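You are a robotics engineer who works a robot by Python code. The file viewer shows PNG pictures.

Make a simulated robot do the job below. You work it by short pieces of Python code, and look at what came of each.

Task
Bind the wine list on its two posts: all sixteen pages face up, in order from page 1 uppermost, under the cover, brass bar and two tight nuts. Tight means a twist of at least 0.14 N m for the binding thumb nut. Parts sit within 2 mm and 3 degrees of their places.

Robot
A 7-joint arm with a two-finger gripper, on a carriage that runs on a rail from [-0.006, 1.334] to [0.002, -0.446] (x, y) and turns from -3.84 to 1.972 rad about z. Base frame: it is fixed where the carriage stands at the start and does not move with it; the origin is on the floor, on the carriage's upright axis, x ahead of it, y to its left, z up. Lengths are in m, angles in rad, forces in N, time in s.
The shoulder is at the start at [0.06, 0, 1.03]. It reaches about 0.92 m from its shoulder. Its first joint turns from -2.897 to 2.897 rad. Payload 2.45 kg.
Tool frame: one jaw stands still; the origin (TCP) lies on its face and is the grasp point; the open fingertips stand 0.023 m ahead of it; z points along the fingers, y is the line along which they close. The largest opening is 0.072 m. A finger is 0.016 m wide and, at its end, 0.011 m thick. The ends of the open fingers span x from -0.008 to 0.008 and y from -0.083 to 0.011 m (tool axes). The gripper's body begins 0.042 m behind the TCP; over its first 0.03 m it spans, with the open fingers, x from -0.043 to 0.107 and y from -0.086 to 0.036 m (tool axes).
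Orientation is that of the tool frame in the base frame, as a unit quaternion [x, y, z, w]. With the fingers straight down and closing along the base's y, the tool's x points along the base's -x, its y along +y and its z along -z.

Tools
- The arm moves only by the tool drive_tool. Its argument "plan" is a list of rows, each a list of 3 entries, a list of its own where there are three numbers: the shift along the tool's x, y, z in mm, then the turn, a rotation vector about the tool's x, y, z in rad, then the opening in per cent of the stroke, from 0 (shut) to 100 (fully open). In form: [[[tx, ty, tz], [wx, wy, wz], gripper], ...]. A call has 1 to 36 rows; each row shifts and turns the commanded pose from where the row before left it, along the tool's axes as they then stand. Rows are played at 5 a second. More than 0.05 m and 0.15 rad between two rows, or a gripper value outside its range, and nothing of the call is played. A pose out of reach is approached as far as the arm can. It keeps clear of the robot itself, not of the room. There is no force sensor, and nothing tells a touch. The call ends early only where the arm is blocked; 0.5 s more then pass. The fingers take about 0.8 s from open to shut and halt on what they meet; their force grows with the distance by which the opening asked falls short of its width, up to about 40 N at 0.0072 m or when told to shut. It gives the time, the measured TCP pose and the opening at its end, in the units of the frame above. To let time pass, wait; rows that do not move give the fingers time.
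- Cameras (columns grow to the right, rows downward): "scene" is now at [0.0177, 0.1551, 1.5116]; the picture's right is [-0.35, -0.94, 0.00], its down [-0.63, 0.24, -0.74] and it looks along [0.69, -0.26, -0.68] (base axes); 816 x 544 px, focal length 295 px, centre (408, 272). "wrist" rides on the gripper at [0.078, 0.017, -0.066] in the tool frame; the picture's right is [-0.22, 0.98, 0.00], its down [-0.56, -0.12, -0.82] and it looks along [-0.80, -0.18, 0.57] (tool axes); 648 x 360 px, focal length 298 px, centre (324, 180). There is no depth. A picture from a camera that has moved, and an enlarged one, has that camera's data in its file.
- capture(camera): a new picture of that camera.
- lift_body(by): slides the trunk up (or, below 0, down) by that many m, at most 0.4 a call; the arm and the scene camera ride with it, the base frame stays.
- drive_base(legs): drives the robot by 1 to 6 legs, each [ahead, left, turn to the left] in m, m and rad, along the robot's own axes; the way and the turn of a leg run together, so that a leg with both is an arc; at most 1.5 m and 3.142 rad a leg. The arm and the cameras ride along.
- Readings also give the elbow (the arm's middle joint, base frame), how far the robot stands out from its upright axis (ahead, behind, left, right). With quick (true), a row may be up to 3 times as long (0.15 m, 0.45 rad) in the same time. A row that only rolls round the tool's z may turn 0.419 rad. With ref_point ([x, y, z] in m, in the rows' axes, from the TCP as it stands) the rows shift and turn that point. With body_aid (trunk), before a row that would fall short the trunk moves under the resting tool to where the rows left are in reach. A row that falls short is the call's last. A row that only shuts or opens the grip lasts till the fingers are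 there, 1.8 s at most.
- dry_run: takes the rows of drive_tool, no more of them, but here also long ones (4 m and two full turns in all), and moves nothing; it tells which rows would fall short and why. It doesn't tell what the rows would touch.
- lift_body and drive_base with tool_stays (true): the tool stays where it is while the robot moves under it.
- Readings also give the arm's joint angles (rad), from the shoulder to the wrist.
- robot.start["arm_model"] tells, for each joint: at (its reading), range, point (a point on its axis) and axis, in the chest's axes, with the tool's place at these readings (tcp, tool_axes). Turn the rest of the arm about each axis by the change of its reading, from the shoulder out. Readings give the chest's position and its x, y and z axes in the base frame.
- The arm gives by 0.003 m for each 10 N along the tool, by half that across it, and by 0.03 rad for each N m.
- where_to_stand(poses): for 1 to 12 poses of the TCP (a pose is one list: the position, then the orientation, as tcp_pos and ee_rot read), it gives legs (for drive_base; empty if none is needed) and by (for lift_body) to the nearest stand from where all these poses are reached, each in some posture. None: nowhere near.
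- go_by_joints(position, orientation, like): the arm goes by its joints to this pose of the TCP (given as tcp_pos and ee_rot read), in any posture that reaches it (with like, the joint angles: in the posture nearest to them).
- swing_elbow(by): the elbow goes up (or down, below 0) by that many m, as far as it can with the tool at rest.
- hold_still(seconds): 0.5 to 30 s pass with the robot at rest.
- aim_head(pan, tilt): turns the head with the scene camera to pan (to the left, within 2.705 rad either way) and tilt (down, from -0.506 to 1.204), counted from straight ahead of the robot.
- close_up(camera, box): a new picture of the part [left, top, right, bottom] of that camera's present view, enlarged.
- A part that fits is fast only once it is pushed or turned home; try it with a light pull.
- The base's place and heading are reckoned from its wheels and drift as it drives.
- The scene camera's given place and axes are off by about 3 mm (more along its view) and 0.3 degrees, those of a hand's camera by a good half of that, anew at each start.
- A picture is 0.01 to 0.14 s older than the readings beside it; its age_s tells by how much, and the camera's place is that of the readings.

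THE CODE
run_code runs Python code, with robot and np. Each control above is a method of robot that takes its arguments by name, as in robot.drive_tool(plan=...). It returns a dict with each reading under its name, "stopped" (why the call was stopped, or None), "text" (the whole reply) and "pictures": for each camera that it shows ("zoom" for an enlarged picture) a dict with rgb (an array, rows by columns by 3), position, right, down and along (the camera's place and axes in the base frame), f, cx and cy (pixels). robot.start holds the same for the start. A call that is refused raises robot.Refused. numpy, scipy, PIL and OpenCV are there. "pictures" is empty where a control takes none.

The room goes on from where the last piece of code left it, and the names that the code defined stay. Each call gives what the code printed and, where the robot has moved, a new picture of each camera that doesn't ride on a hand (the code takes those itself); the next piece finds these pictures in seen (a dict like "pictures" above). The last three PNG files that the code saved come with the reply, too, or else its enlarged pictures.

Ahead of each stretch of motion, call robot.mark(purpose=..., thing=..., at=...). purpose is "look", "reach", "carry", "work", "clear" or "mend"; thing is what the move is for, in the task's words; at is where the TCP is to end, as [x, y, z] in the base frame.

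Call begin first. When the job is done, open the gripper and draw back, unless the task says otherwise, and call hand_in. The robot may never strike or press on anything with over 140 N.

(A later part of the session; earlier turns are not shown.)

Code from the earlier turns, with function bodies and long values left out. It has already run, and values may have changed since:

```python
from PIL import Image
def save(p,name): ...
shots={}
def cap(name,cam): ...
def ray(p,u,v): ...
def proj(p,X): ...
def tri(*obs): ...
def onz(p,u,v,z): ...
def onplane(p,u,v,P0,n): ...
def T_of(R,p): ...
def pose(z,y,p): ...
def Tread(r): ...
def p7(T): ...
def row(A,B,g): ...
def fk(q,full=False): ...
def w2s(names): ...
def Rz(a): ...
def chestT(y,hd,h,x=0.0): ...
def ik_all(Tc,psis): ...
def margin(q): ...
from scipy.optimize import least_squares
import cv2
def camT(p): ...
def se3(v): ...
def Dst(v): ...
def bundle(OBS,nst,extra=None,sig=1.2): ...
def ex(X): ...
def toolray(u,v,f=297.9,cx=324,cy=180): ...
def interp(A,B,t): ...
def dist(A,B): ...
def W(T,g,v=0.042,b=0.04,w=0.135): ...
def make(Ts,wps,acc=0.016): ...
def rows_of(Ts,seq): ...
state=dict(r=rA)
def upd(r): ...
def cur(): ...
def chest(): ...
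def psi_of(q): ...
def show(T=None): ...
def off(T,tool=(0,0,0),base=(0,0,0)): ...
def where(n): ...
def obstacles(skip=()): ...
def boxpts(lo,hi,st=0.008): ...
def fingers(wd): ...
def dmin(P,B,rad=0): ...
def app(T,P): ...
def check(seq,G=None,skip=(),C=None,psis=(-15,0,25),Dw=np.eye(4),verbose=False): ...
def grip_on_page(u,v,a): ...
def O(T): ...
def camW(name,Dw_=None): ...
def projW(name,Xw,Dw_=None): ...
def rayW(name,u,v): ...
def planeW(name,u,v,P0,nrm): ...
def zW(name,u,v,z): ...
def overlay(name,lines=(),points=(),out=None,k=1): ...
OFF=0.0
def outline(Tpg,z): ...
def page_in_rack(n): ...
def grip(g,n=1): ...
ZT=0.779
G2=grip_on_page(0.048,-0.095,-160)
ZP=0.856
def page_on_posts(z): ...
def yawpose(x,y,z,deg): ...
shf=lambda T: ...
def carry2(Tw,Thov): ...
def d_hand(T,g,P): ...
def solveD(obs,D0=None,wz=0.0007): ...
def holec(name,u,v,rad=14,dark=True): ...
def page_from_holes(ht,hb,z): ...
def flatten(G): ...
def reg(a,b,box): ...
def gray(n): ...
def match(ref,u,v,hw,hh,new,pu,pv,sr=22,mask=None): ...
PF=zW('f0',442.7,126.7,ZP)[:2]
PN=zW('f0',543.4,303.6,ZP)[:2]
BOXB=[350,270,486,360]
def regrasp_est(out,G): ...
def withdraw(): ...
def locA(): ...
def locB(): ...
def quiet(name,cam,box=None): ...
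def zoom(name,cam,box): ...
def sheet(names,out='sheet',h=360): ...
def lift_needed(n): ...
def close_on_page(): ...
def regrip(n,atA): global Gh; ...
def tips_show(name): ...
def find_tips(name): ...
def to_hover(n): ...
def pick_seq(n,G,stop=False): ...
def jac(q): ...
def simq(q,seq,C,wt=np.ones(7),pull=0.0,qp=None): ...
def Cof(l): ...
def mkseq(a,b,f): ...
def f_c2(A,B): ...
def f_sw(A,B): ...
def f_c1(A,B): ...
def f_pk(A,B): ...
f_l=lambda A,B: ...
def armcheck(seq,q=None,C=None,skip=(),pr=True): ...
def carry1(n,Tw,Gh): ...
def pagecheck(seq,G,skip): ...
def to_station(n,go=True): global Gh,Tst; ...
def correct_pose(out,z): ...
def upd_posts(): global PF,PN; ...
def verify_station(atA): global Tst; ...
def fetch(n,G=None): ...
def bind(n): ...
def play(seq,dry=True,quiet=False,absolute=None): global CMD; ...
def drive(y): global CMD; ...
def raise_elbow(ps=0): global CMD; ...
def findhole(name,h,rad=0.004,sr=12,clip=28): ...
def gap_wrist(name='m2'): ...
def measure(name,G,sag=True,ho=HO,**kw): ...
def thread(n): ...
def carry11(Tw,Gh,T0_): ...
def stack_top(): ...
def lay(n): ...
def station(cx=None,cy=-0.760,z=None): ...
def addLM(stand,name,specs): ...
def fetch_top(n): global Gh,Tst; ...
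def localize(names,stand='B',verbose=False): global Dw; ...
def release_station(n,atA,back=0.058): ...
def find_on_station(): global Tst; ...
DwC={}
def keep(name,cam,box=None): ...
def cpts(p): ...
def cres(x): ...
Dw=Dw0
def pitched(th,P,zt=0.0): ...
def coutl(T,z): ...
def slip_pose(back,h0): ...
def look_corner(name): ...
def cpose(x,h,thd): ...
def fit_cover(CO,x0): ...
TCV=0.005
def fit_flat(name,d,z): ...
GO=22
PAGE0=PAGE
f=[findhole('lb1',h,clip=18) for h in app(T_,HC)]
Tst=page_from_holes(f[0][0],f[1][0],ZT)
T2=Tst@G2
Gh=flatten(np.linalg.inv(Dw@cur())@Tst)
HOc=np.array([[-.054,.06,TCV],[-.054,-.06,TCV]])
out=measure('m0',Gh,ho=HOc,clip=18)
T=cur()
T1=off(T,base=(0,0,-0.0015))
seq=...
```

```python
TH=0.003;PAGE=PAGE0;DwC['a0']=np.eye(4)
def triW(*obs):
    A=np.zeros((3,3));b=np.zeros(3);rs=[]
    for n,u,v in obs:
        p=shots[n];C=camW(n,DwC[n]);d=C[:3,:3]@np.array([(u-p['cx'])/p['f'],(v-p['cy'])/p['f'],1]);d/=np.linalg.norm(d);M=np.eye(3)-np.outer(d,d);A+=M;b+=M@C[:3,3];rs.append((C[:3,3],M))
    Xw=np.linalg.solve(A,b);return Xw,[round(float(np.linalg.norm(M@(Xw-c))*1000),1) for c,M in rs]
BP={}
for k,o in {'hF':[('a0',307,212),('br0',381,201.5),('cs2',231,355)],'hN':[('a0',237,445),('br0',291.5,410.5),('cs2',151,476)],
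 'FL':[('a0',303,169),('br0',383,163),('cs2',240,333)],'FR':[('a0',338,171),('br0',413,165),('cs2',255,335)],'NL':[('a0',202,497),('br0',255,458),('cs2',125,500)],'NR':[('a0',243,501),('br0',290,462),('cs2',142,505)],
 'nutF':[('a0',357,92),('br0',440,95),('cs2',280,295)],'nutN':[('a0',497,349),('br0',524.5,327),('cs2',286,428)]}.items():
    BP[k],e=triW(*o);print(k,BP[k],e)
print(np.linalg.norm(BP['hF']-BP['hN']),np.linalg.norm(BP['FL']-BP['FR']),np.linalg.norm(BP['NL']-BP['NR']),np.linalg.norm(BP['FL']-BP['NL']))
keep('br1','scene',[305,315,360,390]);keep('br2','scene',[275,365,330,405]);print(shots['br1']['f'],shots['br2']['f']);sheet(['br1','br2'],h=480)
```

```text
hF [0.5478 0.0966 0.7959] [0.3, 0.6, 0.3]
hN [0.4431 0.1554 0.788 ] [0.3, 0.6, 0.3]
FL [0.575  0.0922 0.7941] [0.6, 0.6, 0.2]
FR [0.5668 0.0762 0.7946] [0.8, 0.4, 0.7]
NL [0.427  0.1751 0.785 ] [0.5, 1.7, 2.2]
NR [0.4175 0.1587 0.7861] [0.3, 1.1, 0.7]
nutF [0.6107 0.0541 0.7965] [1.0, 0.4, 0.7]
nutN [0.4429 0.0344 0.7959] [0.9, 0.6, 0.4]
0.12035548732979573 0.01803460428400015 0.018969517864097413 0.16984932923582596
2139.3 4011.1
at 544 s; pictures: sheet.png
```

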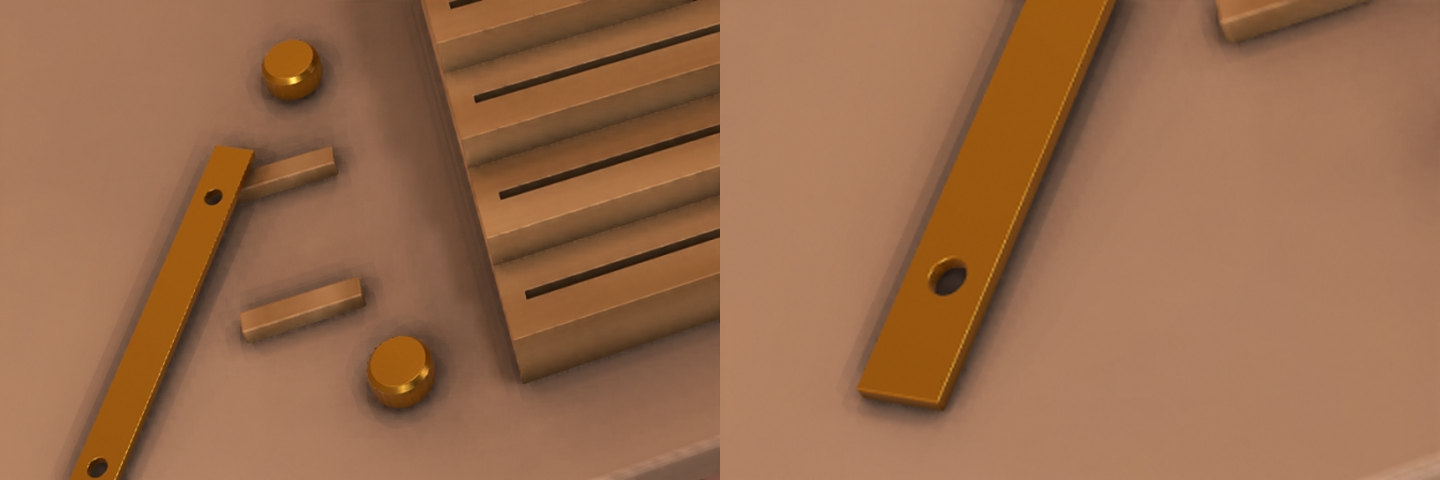

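```python
_ob=obstacles
def obstacles(skip=()):
    B=_ob(skip);B['stack']=([0.423,-0.405,ZT],[0.62,-0.254,0.839]);B['blk1']=([0.481,0.04,ZT],[0.492,0.092,0.789]);B['blk2']=([0.552,0.04,ZT],[0.562,0.092,0.789])
    return {k:v for k,v in B.items() if k not in skip}
TB=0.004
bv=BP['hF']-BP['hN'];bv[2]=0;bv/=np.linalg.norm(bv);bv=bv*np.cos(0.068)+np.array([0,0,np.sin(0.068)])
bn=np.array([0,0,1.])-bv*bv[2];bn/=np.linalg.norm(bn);bc=(BP['hF']+BP['hN'])/2;bc[2]=ZT+0.085*np.sin(0.068)
bc[:2]=(zW('br0',381,201.5,bc[2]+TB+0.004)[:2]+zW('br0',291.5,410.5,bc[2]+TB-0.004)[:2])/2
Tbar=T_of(np.c_[np.cross(bv,bn),bv,bn],bc);print(Tbar)   # origin on the underside's middle; y along it
GB=pose([0,0,-1],[-1,0,0],[-0.009,-0.010,0.023-0.002])     # tips 2 mm below the underside
Tg=Tbar@GB;pre=off(Tg,(0,0.005,-0.03))
T0_=Dw@cur();m=interp(T0_,pre,0.55);m[:3,3]=[0.37,-0.14,0.95]
seq=make(cur(),[W(O(off(T0_,base=(-0.005,0.03,0.05))),40,b=0.04),W(O(m),40,b=0.1),W(O(off(pre,(0,0,-0.07))),40,b=0.04),W(O(pre),40,v=0.025)])
d,Q=armcheck(seq);check(seq,Dw=Dw,psis=(20,));print(Q[::4].round(2));print(len(seq),robot.dry_run(plan=rows_of(cur(),seq))['text'])
```

```text
[[-0.4898  0.8698 -0.0592  0.4969]
 [-0.8718 -0.4887  0.0333  0.1265]
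 [ 0.      0.0679  0.9977  0.7848]
 [ 0.      0.      0.      1.    ]]
arm {'upper': (-0.008, 'stepL1', 24), 'elbow': (-0.028, 'stepL1', 24), 'fore': (-0.0, 'stepL1', 24), 'wrist': (0.105, 'table', 0)} joint margin -0.46 psi 32 -> 124
25 rows {'body': (0.0683, 'stepL2', 24), 'fingers': (0.0256, 'blk1', 24), 'wrist': (0.108, 'table', 0), 'joint': (-1.0, None, 2), 'arm': (0.1512, 'table', 0)}
[[1.65 1.16 0.55 2.37 1.21 1.22 0.96]
 [1.53 1.09 0.65 2.79 1.82 1.45 0.59]
 [1.   1.19 1.02 3.02 2.3  2.5  0.25]
 [0.63 1.31 1.59 2.82 2.95 2.96 0.37]
 [0.37 1.52 1.74 2.37 3.04 3.1  0.45]
 [0.11 1.77 1.95 1.89 2.96 3.12 0.55]
 [0.05 1.99 2.01 1.78 2.84 3.01 0.59]]
25 would fall short: row 3, 4, 5, 6, 7, 8, 9, 10, 11, 12, 13, 14, 15, 16, 17, 18, 19, 20, 21 (row 3: joint 4 at its end (1 is at the shoulder); short by 0.004 m and 0.017 rad; another posture of the arm reaches the last pose; with body_aid the robot looks for a place from which the rows are in reach)
at 544 s; pictures: scene
```

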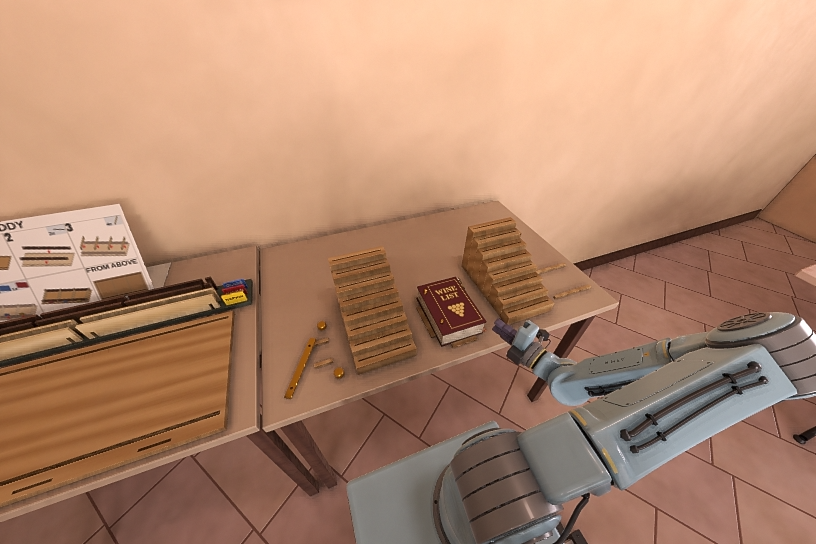

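```python
def down(x,y,z,camdeg,pitch=90):
    """fingers down; camdeg: direction of the tool's x (camera side)"""
    a=np.radians(camdeg);xx=np.array([np.cos(a),np.sin(a),0]);return pose([0,0,-1],np.cross([0,0,-1],xx),[x,y,z])
C=chest()
for k,T in {'bar':Tg,'barplace':down(0.511,-0.259,0.865,180),'nutN':down(0.443,0.047,0.803,180),'nutF':down(0.611,0.067,0.803,180),'pN':down(0.461,-0.255,0.87,180),'pF':down(0.581,-0.255,0.87,180)}.items():
    for ps,s_,q,E_ in ik_all(np.linalg.inv(C)@T,np.radians([0,25])):
        if s_==1: print(k,round(np.degrees(ps)),q.round(2))
best=[]
for cam1 in (-90,-120):
  for p1 in ([0.47,-0.37,0.95],[0.50,-0.34,0.97]):
    a=interp(T0_,down(*p1,cam1),0.7);a[:3,3]=p1
    b=down(0.50,-0.12,1.0,-160)
    sq=make(cur(),[W(O(off(T0_,base=(0.015,0.0,0.04))),40,b=0.03),W(O(a),40,b=0.08),W(O(b),40,b=0.1),W(O(off(pre,(0,0,-0.10))),40,b=0.05),W(O(pre),40,v=0.025)])
    d,Q=armcheck(sq);print(cam1,p1,len(sq),Q[-1].round(2),'min q6',Q[:,5].min().round(2));best.append(sq)
```

```text
bar 0 [-0.62  0.88 -0.    1.8  -0.27  0.51  1.14]
bar 25 [-0.25  0.96  0.54  1.8  -1.11  0.74  1.7 ]
barplace 0 [ 0.23  0.68 -0.    2.01 -0.13  0.53 -0.36]
barplace 25 [ 0.7   0.78  0.64  2.01 -1.    0.72  0.31]
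nutN 0 [-0.49  0.78  0.    2.1  -0.07  0.29  0.42]
nutN 25 [-0.05  0.88  0.58  2.1  -1.24  0.57  1.33]
nutF 0 [-0.38  1.    0.    1.47 -0.2   0.78  0.18]
nutF 25 [-0.09  1.07  0.5   1.47 -0.89  0.9   0.61]
pN 0 [ 0.25  0.6  -0.    2.18 -0.11  0.42 -0.35]
pN 25 [ 0.78  0.72  0.69  2.18 -1.08  0.65  0.45]
pF 0 [ 0.19  0.77  0.    1.75 -0.19  0.72 -0.37]
pF 25 [ 0.58  0.86  0.59  1.75 -0.9   0.87  0.14]
arm {'upper': (0.354, 'table', 30), 'elbow': (0.369, 'table', 30), 'fore': (0.155, 'table', 0), 'wrist': (0.101, 'table', 0)} joint margin -3.34 psi 32 -> -46
-90 [0.47, -0.37, 0.95] 31 [-1.23  1.09 -0.95  1.78  0.83  1.01  6.3 ] min q6 0.28
arm {'upper': (0.355, 'table', 30), 'elbow': (0.375, 'table', 30), 'fore': (0.155, 'table', 0), 'wrist': (0.101, 'table', 0)} joint margin -3.37 psi 32 -> -44
-90 [0.5, -0.34, 0.97] 31 [-1.21  1.06 -0.91  1.78  0.8   0.97  6.34] min q6 0.19
arm {'upper': (0.348, 'table', 28), 'elbow': (0.371, 'stepL4', 28), 'fore': (0.155, 'table', 0), 'wrist': (0.101, 'table', 0)} joint margin -1.71 psi 32 -> 5
-120 [0.47, -0.37, 0.95] 29 [-0.54  0.83  0.12  1.78  3.   -0.61  4.7 ] min q6 -0.85
arm {'upper': (0.349, 'table', 28), 'elbow': (0.374, 'stepL3', 28), 'fore': (0.155, 'table', 0), 'wrist': (0.101, 'table', 0)} joint margin -1.66 psi 32 -> 3
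-120 [0.5, -0.34, 0.97] 29 [-0.57  0.83  0.08  1.78  3.05 -0.6   4.65] min q6 -0.85
at 544 s; pictures: none, as the robot has not moved
```

```python
def ikq(Tw,ps,near):
    sol=[s for s in ik_all(np.linalg.inv(chest())@O(Tw),[np.radians(ps)]) if s[1]==1];q=sol[0][2]
    return q
def jpath(qs,n=5):
    from scipy.interpolate import PchipInterpolator
    qs=np.array(qs);t=np.r_[0,np.cumsum(np.linalg.norm(np.diff(qs,axis=0),axis=1))];f=PchipInterpolator(t,qs)
    return [chest()@fk(q) for q in f(np.linspace(0,t[-1],n*(len(qs)-1)+1))[1:]]
qn=np.array(state['r']['joint angles']);hi=off(pre,(0,0,-0.085));qe=ikq(hi,12,qn)
qm=0.5*(qn+qe);qm[1]-=0.22;qm[3]-=0.02
P_=jpath([qn,qm,qe],6)
seq=make(cur(),[W(T,40,b=0.03) for T in P_]+[W(O(pre),40,v=0.025)])
print([(Dw@T)[:3,3].round(2).tolist() for T,g in seq[::3]])
d,Q=armcheck(seq);check(seq,Dw=Dw,psis=(20,));print(Q[-1].round(2),Q[:,5].min());print(len(seq),robot.dry_run(plan=rows_of(cur(),seq))['text'])
```

```text
[[0.37, -0.39, 0.87], [0.4, -0.35, 0.89], [0.42, -0.31, 0.9], [0.44, -0.26, 0.91], [0.46, -0.21, 0.92], [0.47, -0.16, 0.92], [0.48, -0.11, 0.91], [0.49, -0.05, 0.9], [0.5, 0.02, 0.91], [0.49, 0.11, 0.91], [0.49, 0.15, 0.87]]
arm {'upper': (0.342, 'table', 32), 'elbow': (0.352, 'stepL4', 32), 'fore': (0.096, 'stack', 8), 'wrist': (0.058, 'stack', 6)} joint margin 0.23 psi 32 -> 14
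33 rows {'body': (0.0393, 'stepL4', 22), 'fingers': (0.0256, 'blk1', 32), 'wrist': (0.0591, 'stack', 7), 'joint': (0.2345, None, 0), 'arm': (0.0882, 'stack', 8)}
[-0.39  0.85  0.34  1.78 -0.77  0.68  1.47] 0.6803940413816295
33 every row is in reach
at 544 s; pictures: scene
```

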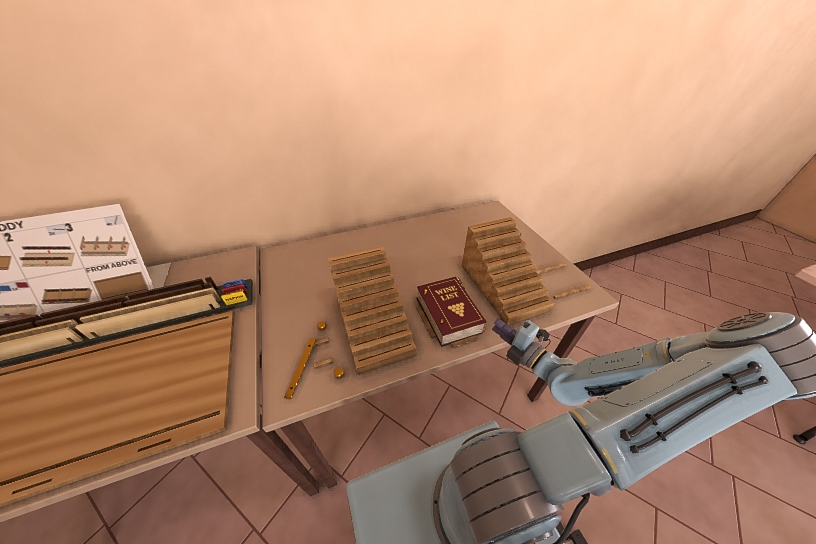

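```python
upd_posts();print(PF,PN);shots['fB3']=shots['lb0'];DwC['fB3']=Dw.copy()
addLM('B','fB3',[(335,308,22,22,0.851),(362,398,20,22,0.831),(308,225,20,22,0.871),(30,462,20,14,0.811)])
robot.mark(purpose='reach',thing='brass bar',at=list(O(Tg)[:3,3]))
play(seq)
def boutl(T,z): return app(T,[[-.009,-.085,z],[.009,-.085,z],[.009,.085,z],[-.009,.085,z],[-.009,-.085,z]])
keep('bw0','wrist');keep('bs0','scene',[265,305,365,415]);Tw=Dw@cur()
overlay('bw0',[boutl(Tbar,TB),boutl(Tbar,0)],points=app(Tbar,[[0,.06,TB],[0,-.06,TB]]),k=1.5);overlay('bs0',[boutl(Tbar,TB)],points=app(Tw,[[0.008,0,0.023],[-0.008,0,0.023],[0.008,-0.0288,0.023],[-0.008,-0.0288,0.023]]))
```

```text
tips moved [([-0.03, 0.25], 0.8), ([0.06, 0.15], 0.96)]
[ 0.5822 -0.2673] [ 0.4619 -0.2671]
t=550.7 tcp=[0.4942 0.145  0.8336] w=0.0287 q=[-0.39  0.86  0.34  1.78 -0.77  0.68  1.47] psi=15 chest=[ 0.0009 -0.1562  1.03  ] stop=None err_mm=[ 0.8 -0.6 -1.3] rot_mrad=[ 1.2 -0.5 -1. ]
at 551 s; pictures: scene, bw0_o.png, bs0_o.png
```

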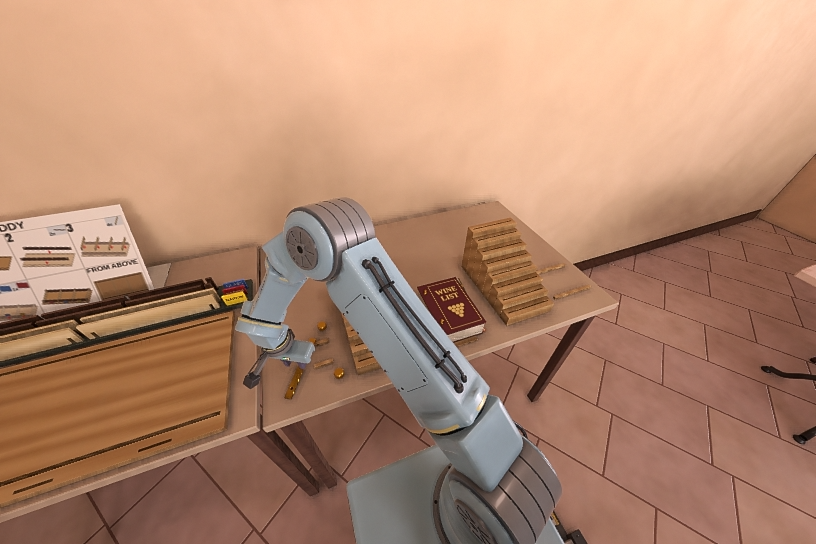

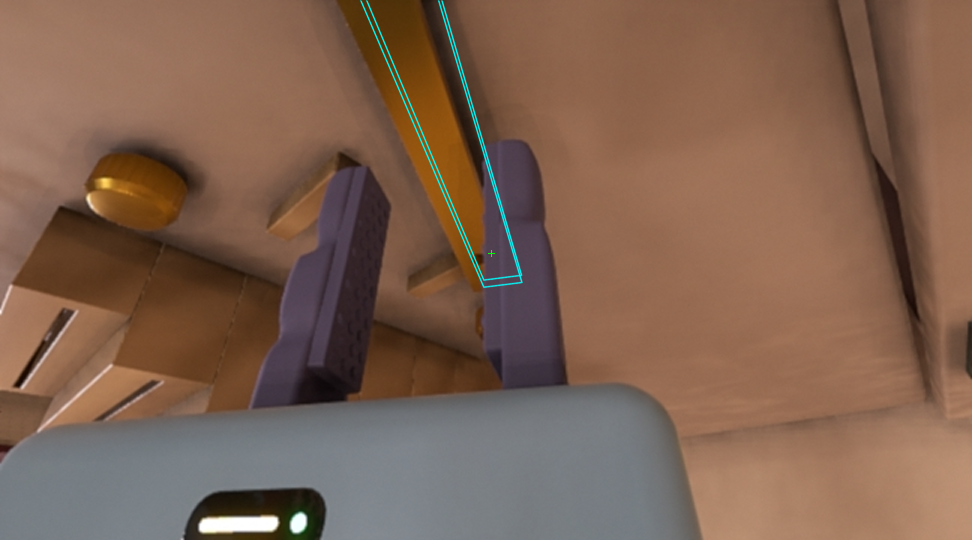

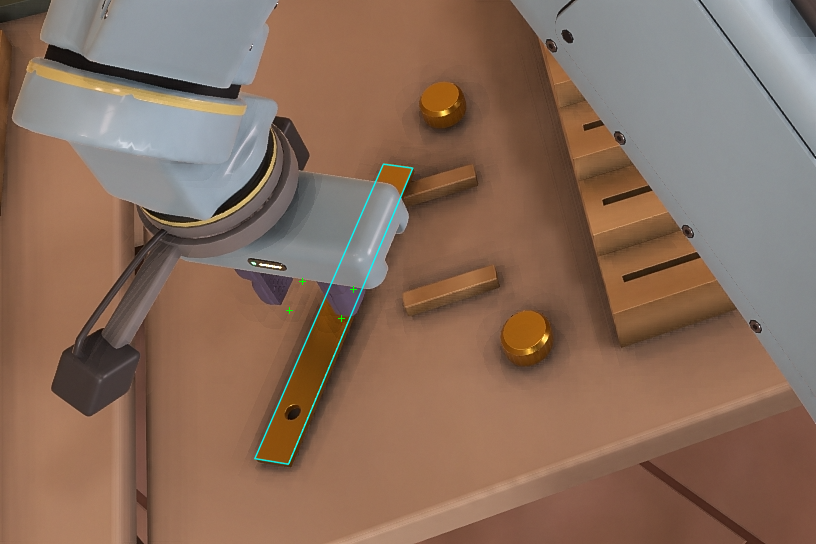

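```python
keep('bw1','wrist',[200,0,380,200]);keep('bs1','scene',[280,350,320,380])
Tw=Dw@cur();overlay('bs1',points=app(Tw,[[0.008,0,0.023],[-0.008,0,0.023],[0.008,-0.0287,0.023],[-0.008,-0.0287,0.023]]));overlay('bw1',[boutl(Tbar,TB)],k=2)
```

```text
at 551 s; pictures: bs1_o.png, bw1_o.png
```

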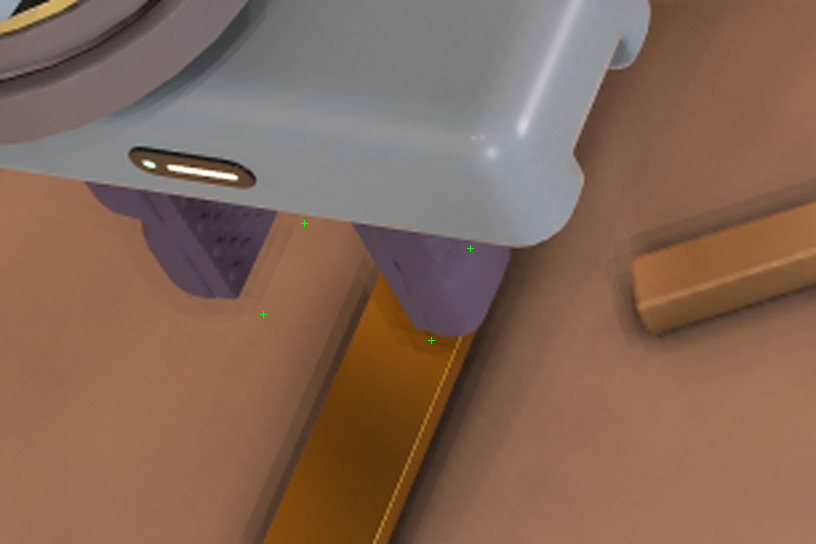

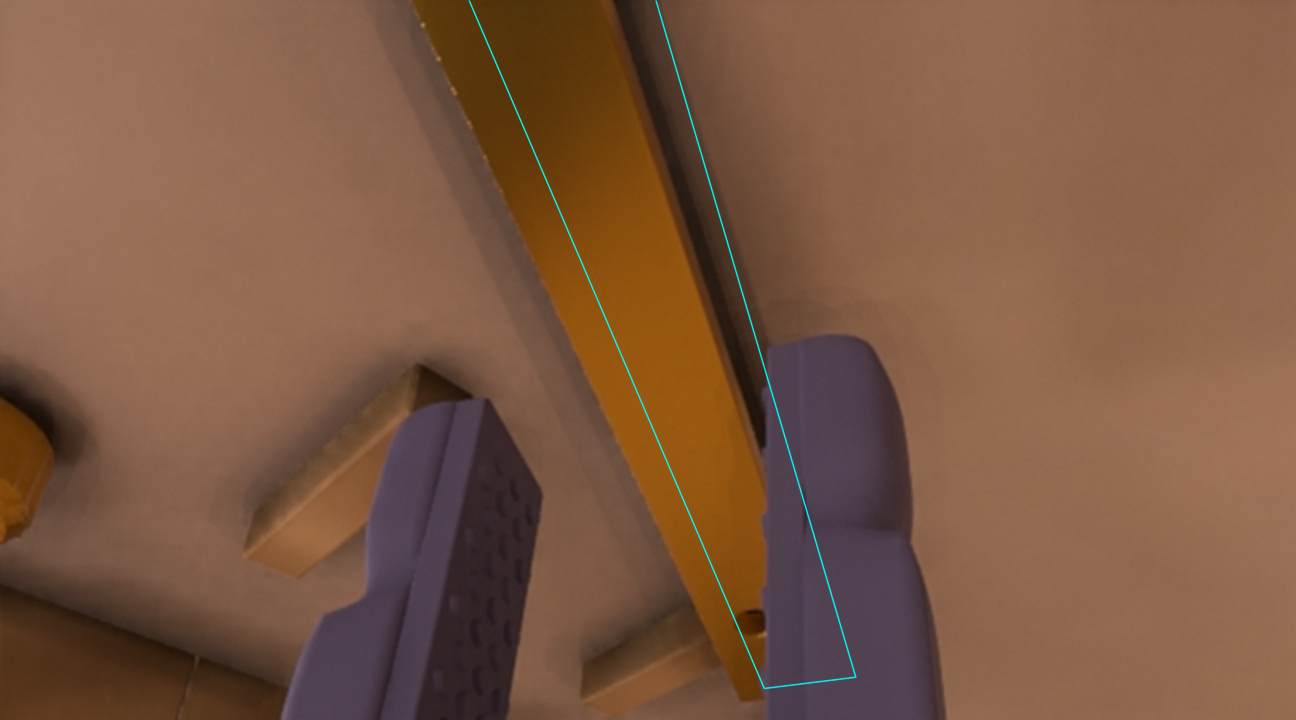

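```python
def ptline(p,a,b): d=(b-a)/np.linalg.norm(b-a);return (p-a)[0]*d[1]-(p-a)[1]*d[0]
def res(x):
    T=off(Tbar,base=-x[:3]);pj=lambda P:projW('bw1',app(T,P));o=[]
    h=lambda u,v:np.array([u,v])/2-0.25
    for uv in ((413,0),(500,195),(640,490)): o.append(ptline(h(*uv),pj([0.009,-0.04,TB]),pj([0.009,0.085,TB])))
    for uv in ((610,0),(690,240),(762,470)): o.append(ptline(h(*uv),pj([-0.009,-0.04,TB]),pj([-0.009,0.085,TB])))
    o+=list(pj([0.009,0.085,TB])-h(738,701))+list(pj([0,0.06,TB])-h(752,623))
    o+=list((projW('bs1',app(Tw,[0.008,0,0.0225])+x[:3])-[237,298])/3)
    return o
s_=least_squares(res,np.zeros(3),x_scale=1e-3);ao=s_.x;print(ao*1000,np.round(s_.fun,1))
Oa=lambda T:O(off(T,base=-ao))
seq=make(cur(),[W(Oa(off(Tg,(0,0.0045,-0.018))),40,v=0.008,b=0.004),W(Oa(off(Tg,(0,0.0035,0))),40,v=0.008,b=0.001),W(Oa(off(Tg,(0,0.001,0))),40,v=0.003)])
play(seq);keep('bw2','wrist',[200,0,420,200]);grip(0);keep('bw3','wrist',[200,0,420,200]);keep('bs2','scene',[265,345,335,405]);sheet(['bw2','bw3','bs2'])
```

```text
[ 3.6525  2.7507 -2.9324] [ 0.2 -1.8 -1.1  2.6  2.8  0.8  1.3 -0.8  1.9 -2.6  3.5  3.3]
t=552.2 tcp=[0.4895 0.1378 0.8081] w=0.0287 q=[-0.41  0.89  0.3   1.81 -0.78  0.59  1.52] psi=13 chest=[ 0.0009 -0.1562  1.0299] stop=None err_mm=[-0.  -0.6  0.2] rot_mrad=[ 1.2 -0.5 -1. ]
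t=552.9 tcp=[0.4895 0.1379 0.8082] w=0.0171 q=[-0.41  0.9   0.3   1.81 -0.78  0.61  1.52] psi=13 chest=[ 0.0008 -0.1562  1.0299] stop=None
at 553 s; pictures: scene, sheet.png
```

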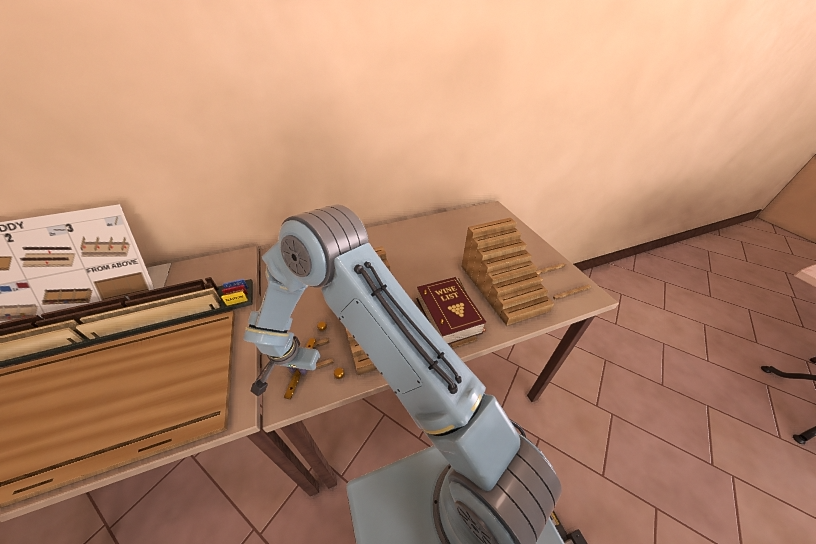

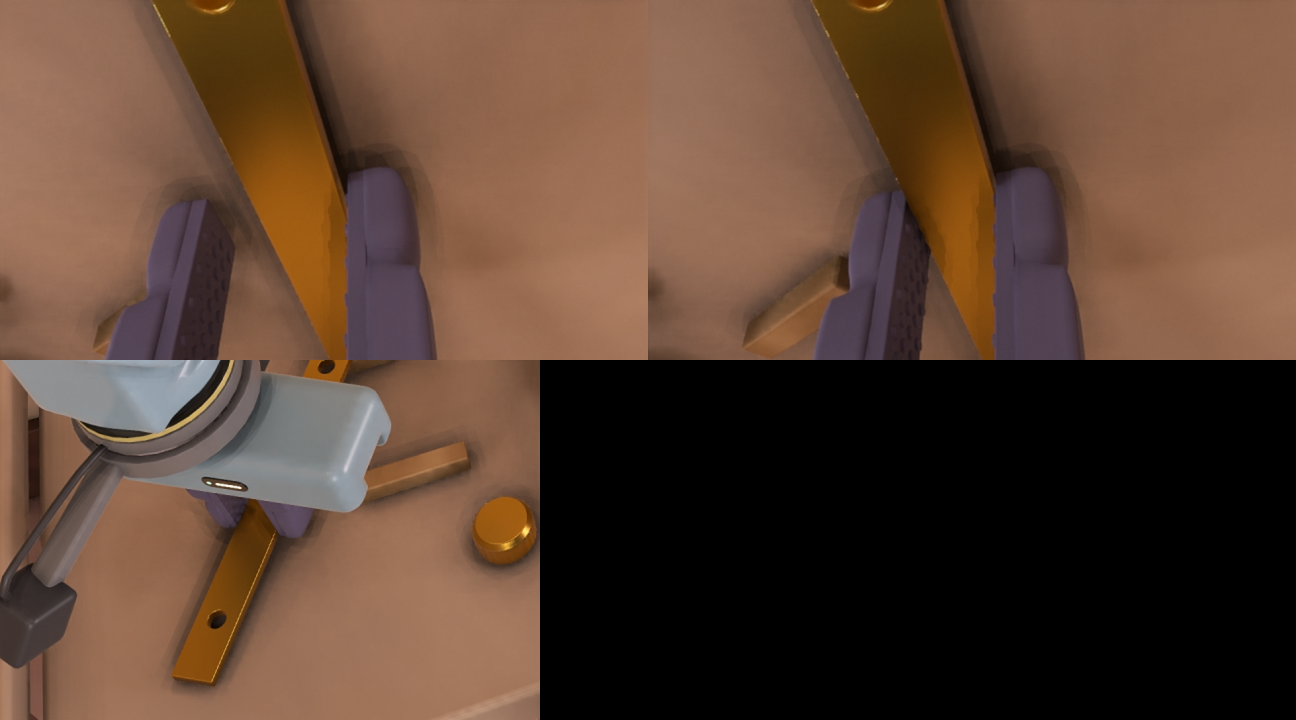

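```python
Tw=off(Dw@cur(),base=ao);Gb=np.linalg.inv(Tw)@Tbar;print(Gb)
Gb=T_of(np.linalg.inv(GB)[:3,:3],[Gb[0,3],-0.0086,0.0225])
def bar_on_posts(z):
    v=np.r_[PF-PN,0];v/=np.linalg.norm(v);return T_of(np.c_[np.cross(v,[0,0,1]),v,[0,0,1]],np.r_[(PN+PF)/2,z])
ao=np.array([0.003,0.0025,-0.001])
Th=bar_on_posts(ZP+0.012)@np.linalg.inv(Gb)
m1=interp(Tw,Th,0.25);m1[:3,3]=[0.465,0.07,0.925];m2=interp(Tw,Th,0.9);m2[:3,3]=[0.475,-0.20,0.93]
seq=make(cur(),[W(off(cur(),base=(0,0,0.03)),0,v=0.012,b=0.01),W(Oa(m1),0,b=0.06),W(Oa(m2),0,b=0.05),W(Oa(off(Th,base=(0,0,0.015))),0,v=0.03,b=0.01),W(Oa(Th),0,v=0.01)])
BAR=boxpts([-.009,-.085,0],[.009,.085,TB],0.004);B=obstacles();print([(round(float(d),3)) for d,k in (dmin(app(Dw@T@Gb,BAR),B) for T,g in seq)])
d,Q=armcheck(seq);check(seq[3:-2],Dw=Dw,psis=(20,));print(Q[-1].round(2),Q[:,5].min())
robot.mark(purpose='carry',thing='brass bar',at=list(seq[-1][0][:3,3]));play(seq)
keep('bw4','wrist');keep('bs3','scene',BOXB);save(shots['bw4'],'bw4.png');save(shots['bs3'],'bs3.png')
```

```text
[[-0.0007 -1.     -0.0024 -0.0097]
 [-1.      0.0007 -0.0084 -0.0094]
 [ 0.0084  0.0024 -1.      0.0214]
 [ 0.      0.      0.      1.    ]]
[0.012, 0.024, 0.036, 0.052, 0.047, 0.03, 0.023, 0.022, 0.021, 0.02, 0.019, 0.019, 0.036, 0.039, 0.03, 0.021, 0.013]
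arm {'upper': (0.341, 'table', 0), 'elbow': (0.345, 'stepL4', 0), 'fore': (0.153, 'stepL5', 16), 'wrist': (0.098, 'blk1', 0)} joint margin 0.4 psi 14 -> 20
12 rows {'body': (0.0693, 'stepL2', 0), 'fingers': (0.0437, 'post1', 10), 'wrist': (0.1137, 'stepL4', 11), 'joint': (0.3984, None, 7), 'arm': (0.158, 'stepL5', 11)}
[ 0.64  0.7   0.55  2.   -0.8   0.71  0.15] 0.6318046032635746
t=556.8 tcp=[ 0.5115 -0.261   0.8905] w=0.0171 q=[ 0.62  0.7   0.53  2.   -0.79  0.71  0.14] psi=19 chest=[ 0.0008 -0.1562  1.0295] stop=None err_mm=[ 1.1 -0.3 -1. ] rot_mrad=[0.  4.  0.1]
at 557 s; pictures: scene, bw4.png, bs3.png
```

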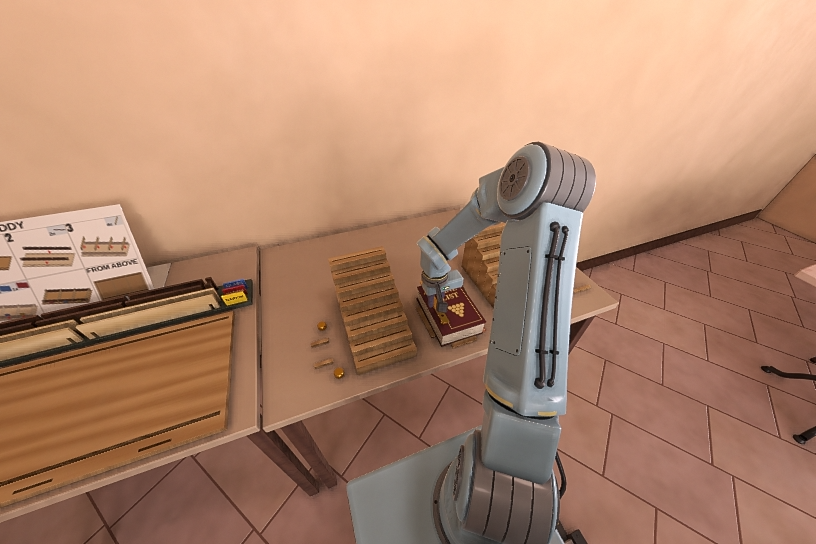

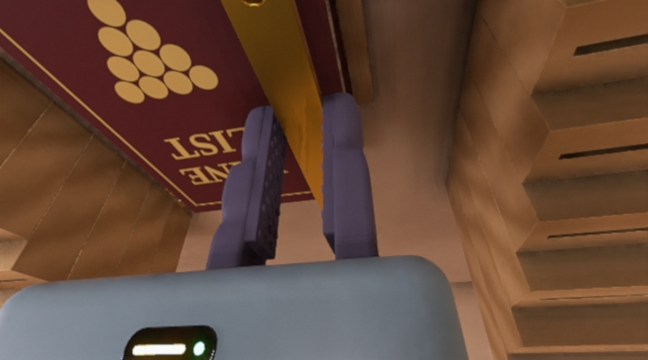

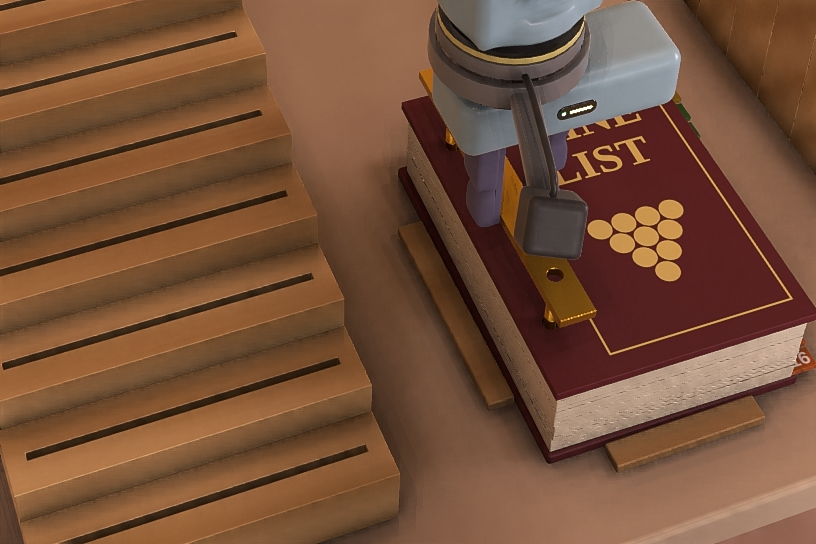

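```python
print(Gb); print(cur()); print(Dw); print(BP)
```

```text
[[-0.     -1.     -0.     -0.0097]
 [-1.     -0.     -0.     -0.0086]
 [-0.     -0.     -1.      0.0225]
 [ 0.      0.      0.      1.    ]]
[[-1.      0.002  -0.004   0.5115]
 [ 0.002   1.      0.     -0.261 ]
 [ 0.004  -0.     -1.      0.8905]
 [ 0.      0.      0.      1.    ]]
[[ 1.     -0.0008  0.     -0.0012]
 [ 0.0008  1.      0.     -0.0008]
 [ 0.      0.      1.      0.    ]
 [ 0.      0.      0.      1.    ]]
{'hF': array([0.5478, 0.0966, 0.7959]), 'hN': array([0.4431, 0.1554, 0.788 ]), 'FL': array([0.575 , 0.0922, 0.7941]), 'FR': array([0.5668, 0.0762, 0.7946]), 'NL': array([0.427 , 0.1751, 0.785 ]), 'NR': array([0.4175, 0.1587, 0.7861]), 'nutF': array([0.6107, 0.0541, 0.7965]), 'nutN': array([0.4429, 0.0344, 0.7959])}
at 557 s; pictures: none, as the robot has not moved
```

```python
try:
    locB()
except Exception as e: print(e)
keep('bs4','scene',BOXB)
Tb=Oa_inv=None
Tw=Dw@cur(); Tw[:3,3]+=ao
Tb=Tw@Gb
print('bar model',Tb)
overlay('bs4',[boutl(Tb,0.004),boutl(Tb,0)],[np.r_[PN,ZP],np.r_[PF,ZP],app(Tb,[0,0.06,0.004]),app(Tb,[0,-0.06,0.004])],out='bs4o')
Image.fromarray(shots['bs4']['rgb']).save('bs4.png')
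keep('bw5','wrist')
Image.fromarray(cv2.resize(shots['bw5']['rgb'],None,fx=2,fy=2,interpolation=cv2.INTER_CUBIC)).save('bw5.png')
```

```text
loc n=8 D=[-0.88 -0.51  0.2   0.13] maxres=0.98
bar model [[-0.0018  1.      0.004   0.5232]
 [-1.     -0.0018 -0.     -0.2675]
 [ 0.     -0.004   1.      0.8671]
 [ 0.      0.      0.      1.    ]]
at 557 s; pictures: bs4o.png, bs4.png, bw5.png
```

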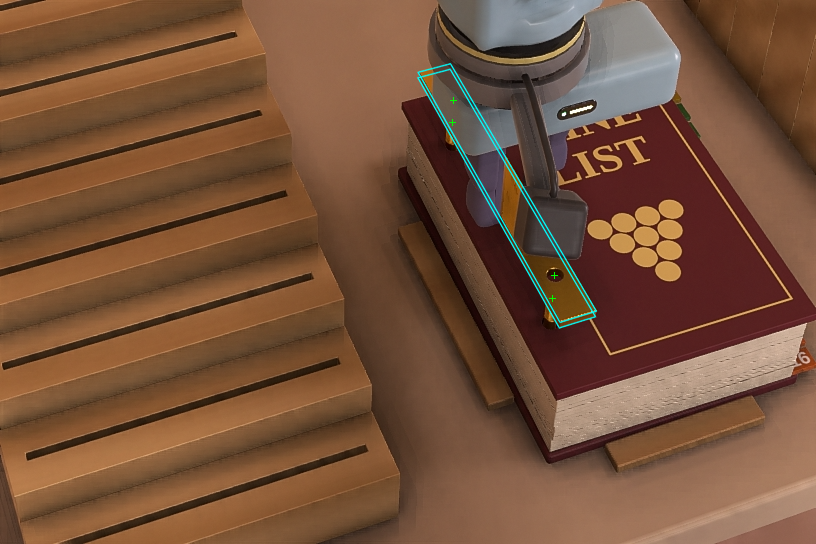

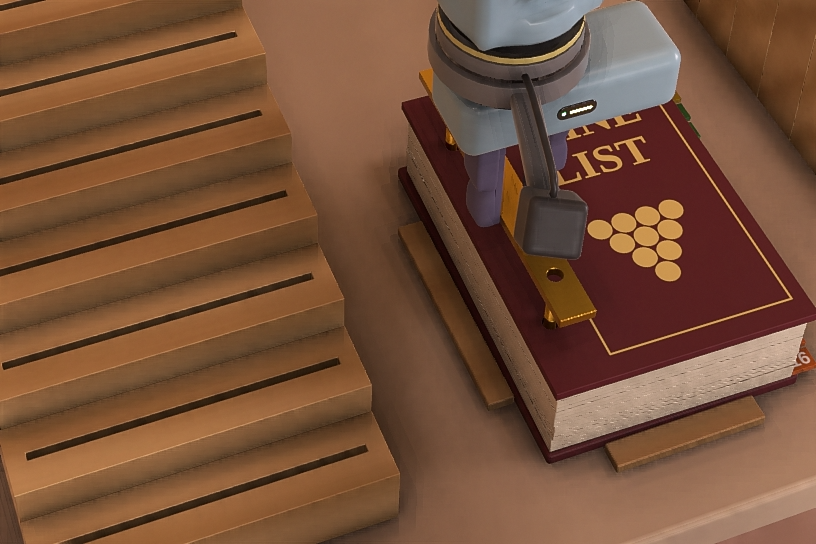

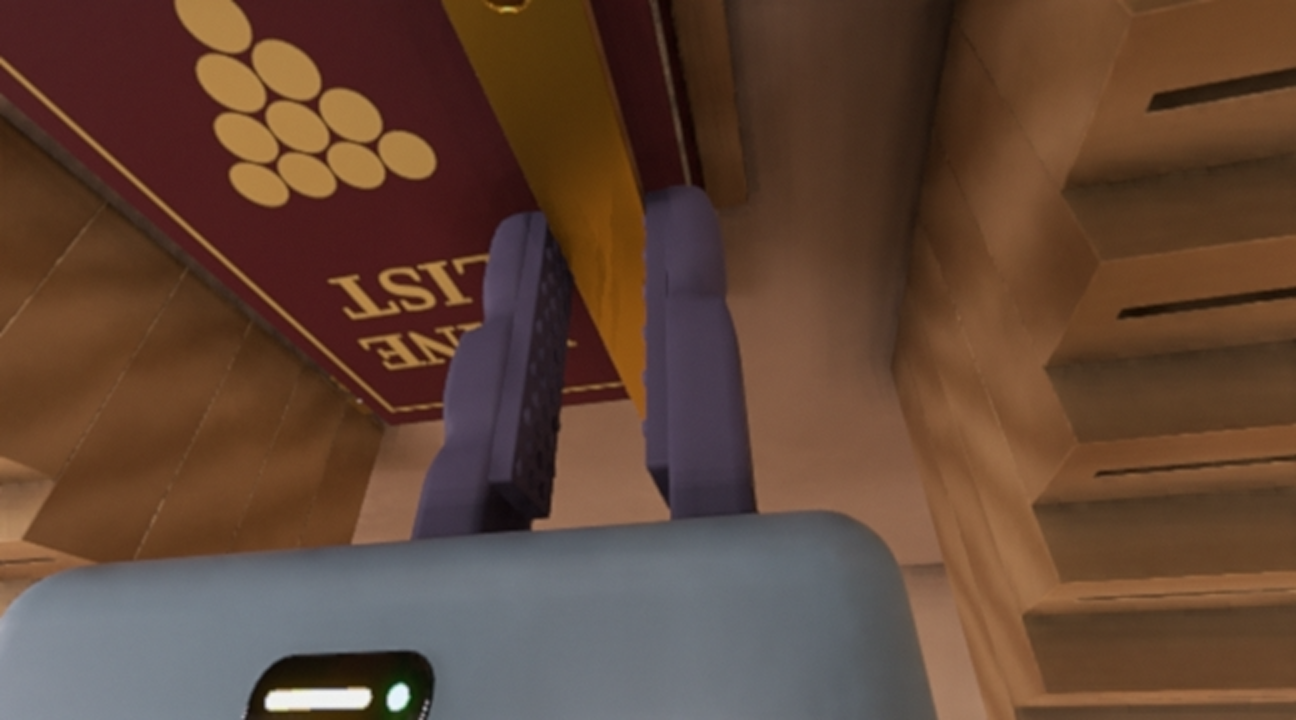

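```python
def crop(name,box,k,out,lines=(),points=()):
    overlay(name,lines,points,out='_t',k=k)
    im=Image.open('_t.png').crop([b*k for b in box]);im.save(out+'.png');return np.array(im)
def circ(c,r,n=24): 
    th=np.linspace(0,2*np.pi,n+1);return np.asarray(c)+r*np.c_[np.cos(th),np.sin(th),0*th]
a=crop('bs4',[510,240,620,340],6,'c1')
b=crop('bs4',[400,55,510,155],6,'c2')
Image.fromarray(np.hstack([a,b])).save('c12.png')
print(findhole('bs4',app(Tb,[0,-0.06,0.004])),findhole('bs4',app(Tb,[0,0.06,0.004]))[1], app(Tb,[0,-0.06,0.004]))
keep('bw6','wrist',[200,0,362,90])
Tb0=Dw@cur()@Gb
overlay('bw6',[boutl(Tb0,0.004),circ(app(Tb0,[0,-0.06,0.004]),0.004)],[],out='bw6o')
Image.fromarray(shots['bw6']['rgb']).save('bw6.png')
Image.open('c12.png').save('c12b.png')
import os
for f in ('_t.png','c1.png','c2.png','c12.png'): os.remove(f)
```

```text
(array([ 0.4638, -0.2679,  0.8713]), 0.7001854777336121, array([554.3823, 273.9828])) 0.0298838559538126 [ 0.4632 -0.2674  0.8713]
at 557 s; pictures: bw6o.png, bw6.png, c12b.png
```

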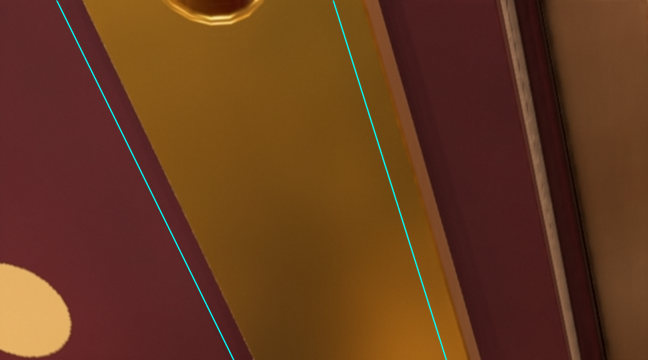

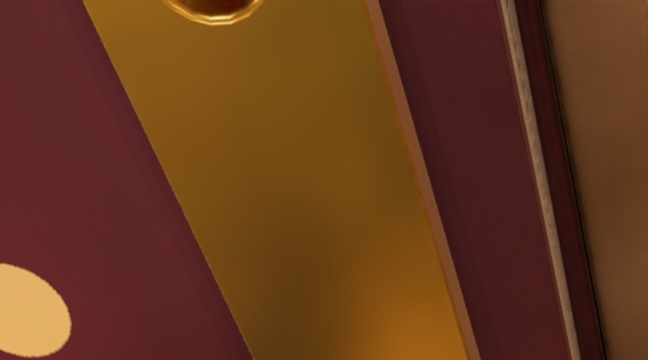

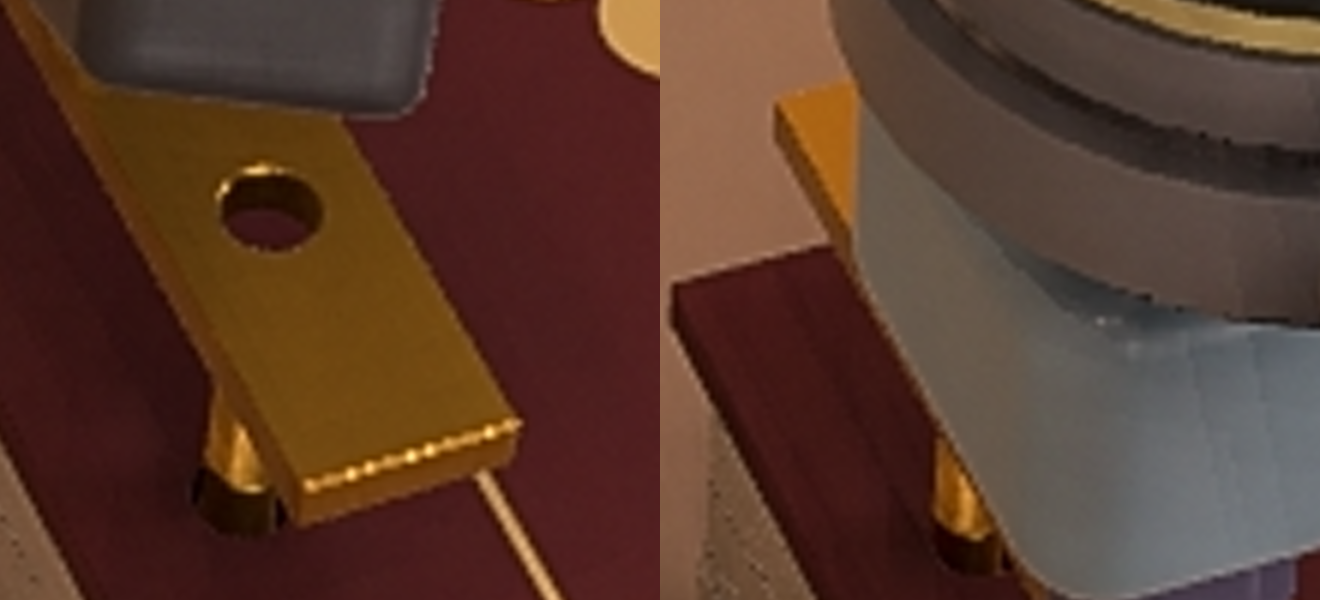

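```python
overlay('bw6',[boutl(Tb,0.004),boutl(Tb,0.0),circ(app(Tb,[0,-0.06,0.004]),0.004)],[np.r_[PN,ZP]],out='bw6o')
print(OFF)
for P in (PN,PF): print(projW('bw5',np.r_[P,ZP]), projW('bs4',np.r_[P,0.8387]))
a=crop('bs4',[510,240,620,340],6,'c1',[boutl(Tb,0.004),circ(np.r_[PN,0.8387],0.004),circ(np.r_[PN,0.8387],0.003)])
b=crop('bs4',[400,55,510,155],6,'c2',[boutl(Tb,0.004),circ(np.r_[PF,0.8387],0.004),circ(np.r_[PF,0.8387],0.003)])
Image.fromarray(np.hstack([a,b])).save('c12b.png')
for f in ('_t.png','c1.png','c2.png'): os.remove(f)
```

```text
0.0
[262.4742 -37.7252] [549.0917 321.3065]
[338.0016 187.8442] [450.241 144.969]
at 557 s; pictures: bw6o.png, c12b.png
```

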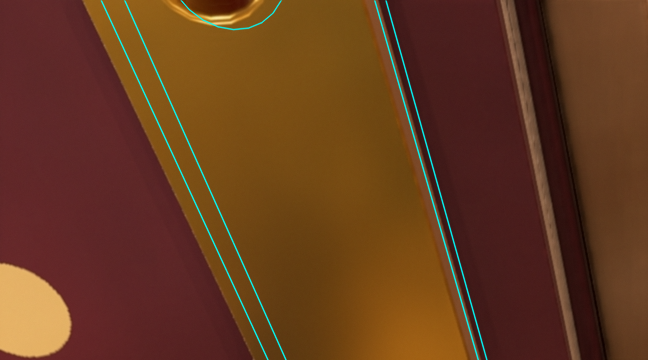

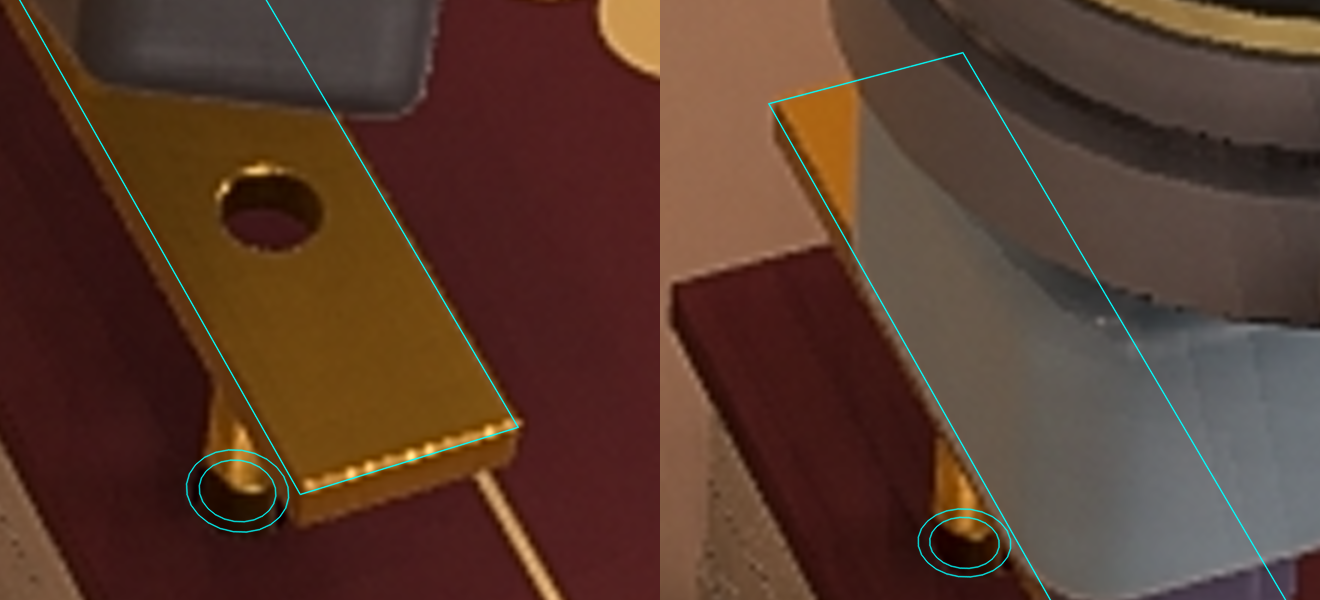

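```python
T0=cur()
T1=off(T0,base=[-0.0016,0.0007,-0.006]);T2=off(T0,base=[-0.0016,0.0007,-0.0155])
robot.mark(purpose='carry',thing='brass bar',at=[float(v) for v in off(T0,base=[-0.0016,0.0007,-0.027])[:3,3]])
seq=make(T0,[W(T1,0,v=0.004,b=0.002),W(T2,0,v=0.003)])
print(len(seq));play(seq)
keep('bs5','scene',BOXB);keep('bw7','wrist')
Tw=Dw@cur(); Tw[:3,3]+=ao;Tb=Tw@Gb;print(Tb)
a=crop('bs5',[510,250,620,350],6,'c1',[boutl(Tb,0.004)],[np.r_[PN,ZP]])
b=crop('bs5',[400,65,510,165],6,'c2',[boutl(Tb,0.004)],[np.r_[PF,ZP]])
Image.fromarray(np.hstack([a,b])).save('c12b.png')
for f in ('_t.png','c1.png','c2.png'): os.remove(f)
Image.fromarray(cv2.resize(shots['bw7']['rgb'],None,fx=2,fy=2,interpolation=cv2.INTER_CUBIC)).save('bw7.png')
```

```text
5
t=558.1 tcp=[ 0.5095 -0.2592  0.8762] w=0.0171 q=[ 0.62  0.72  0.53  2.01 -0.83  0.68  0.19] psi=19 chest=[ 0.001  -0.1561  1.0296] stop=None err_mm=[-0.4  1.1  1.2] rot_mrad=[-4.  4.  0.]
[[-0.0018  1.      0.008   0.5211]
 [-1.     -0.0018  0.004  -0.2658]
 [ 0.004  -0.008   1.      0.8528]
 [ 0.      0.      0.      1.    ]]
at 558 s; pictures: scene, c12b.png, bw7.png
```

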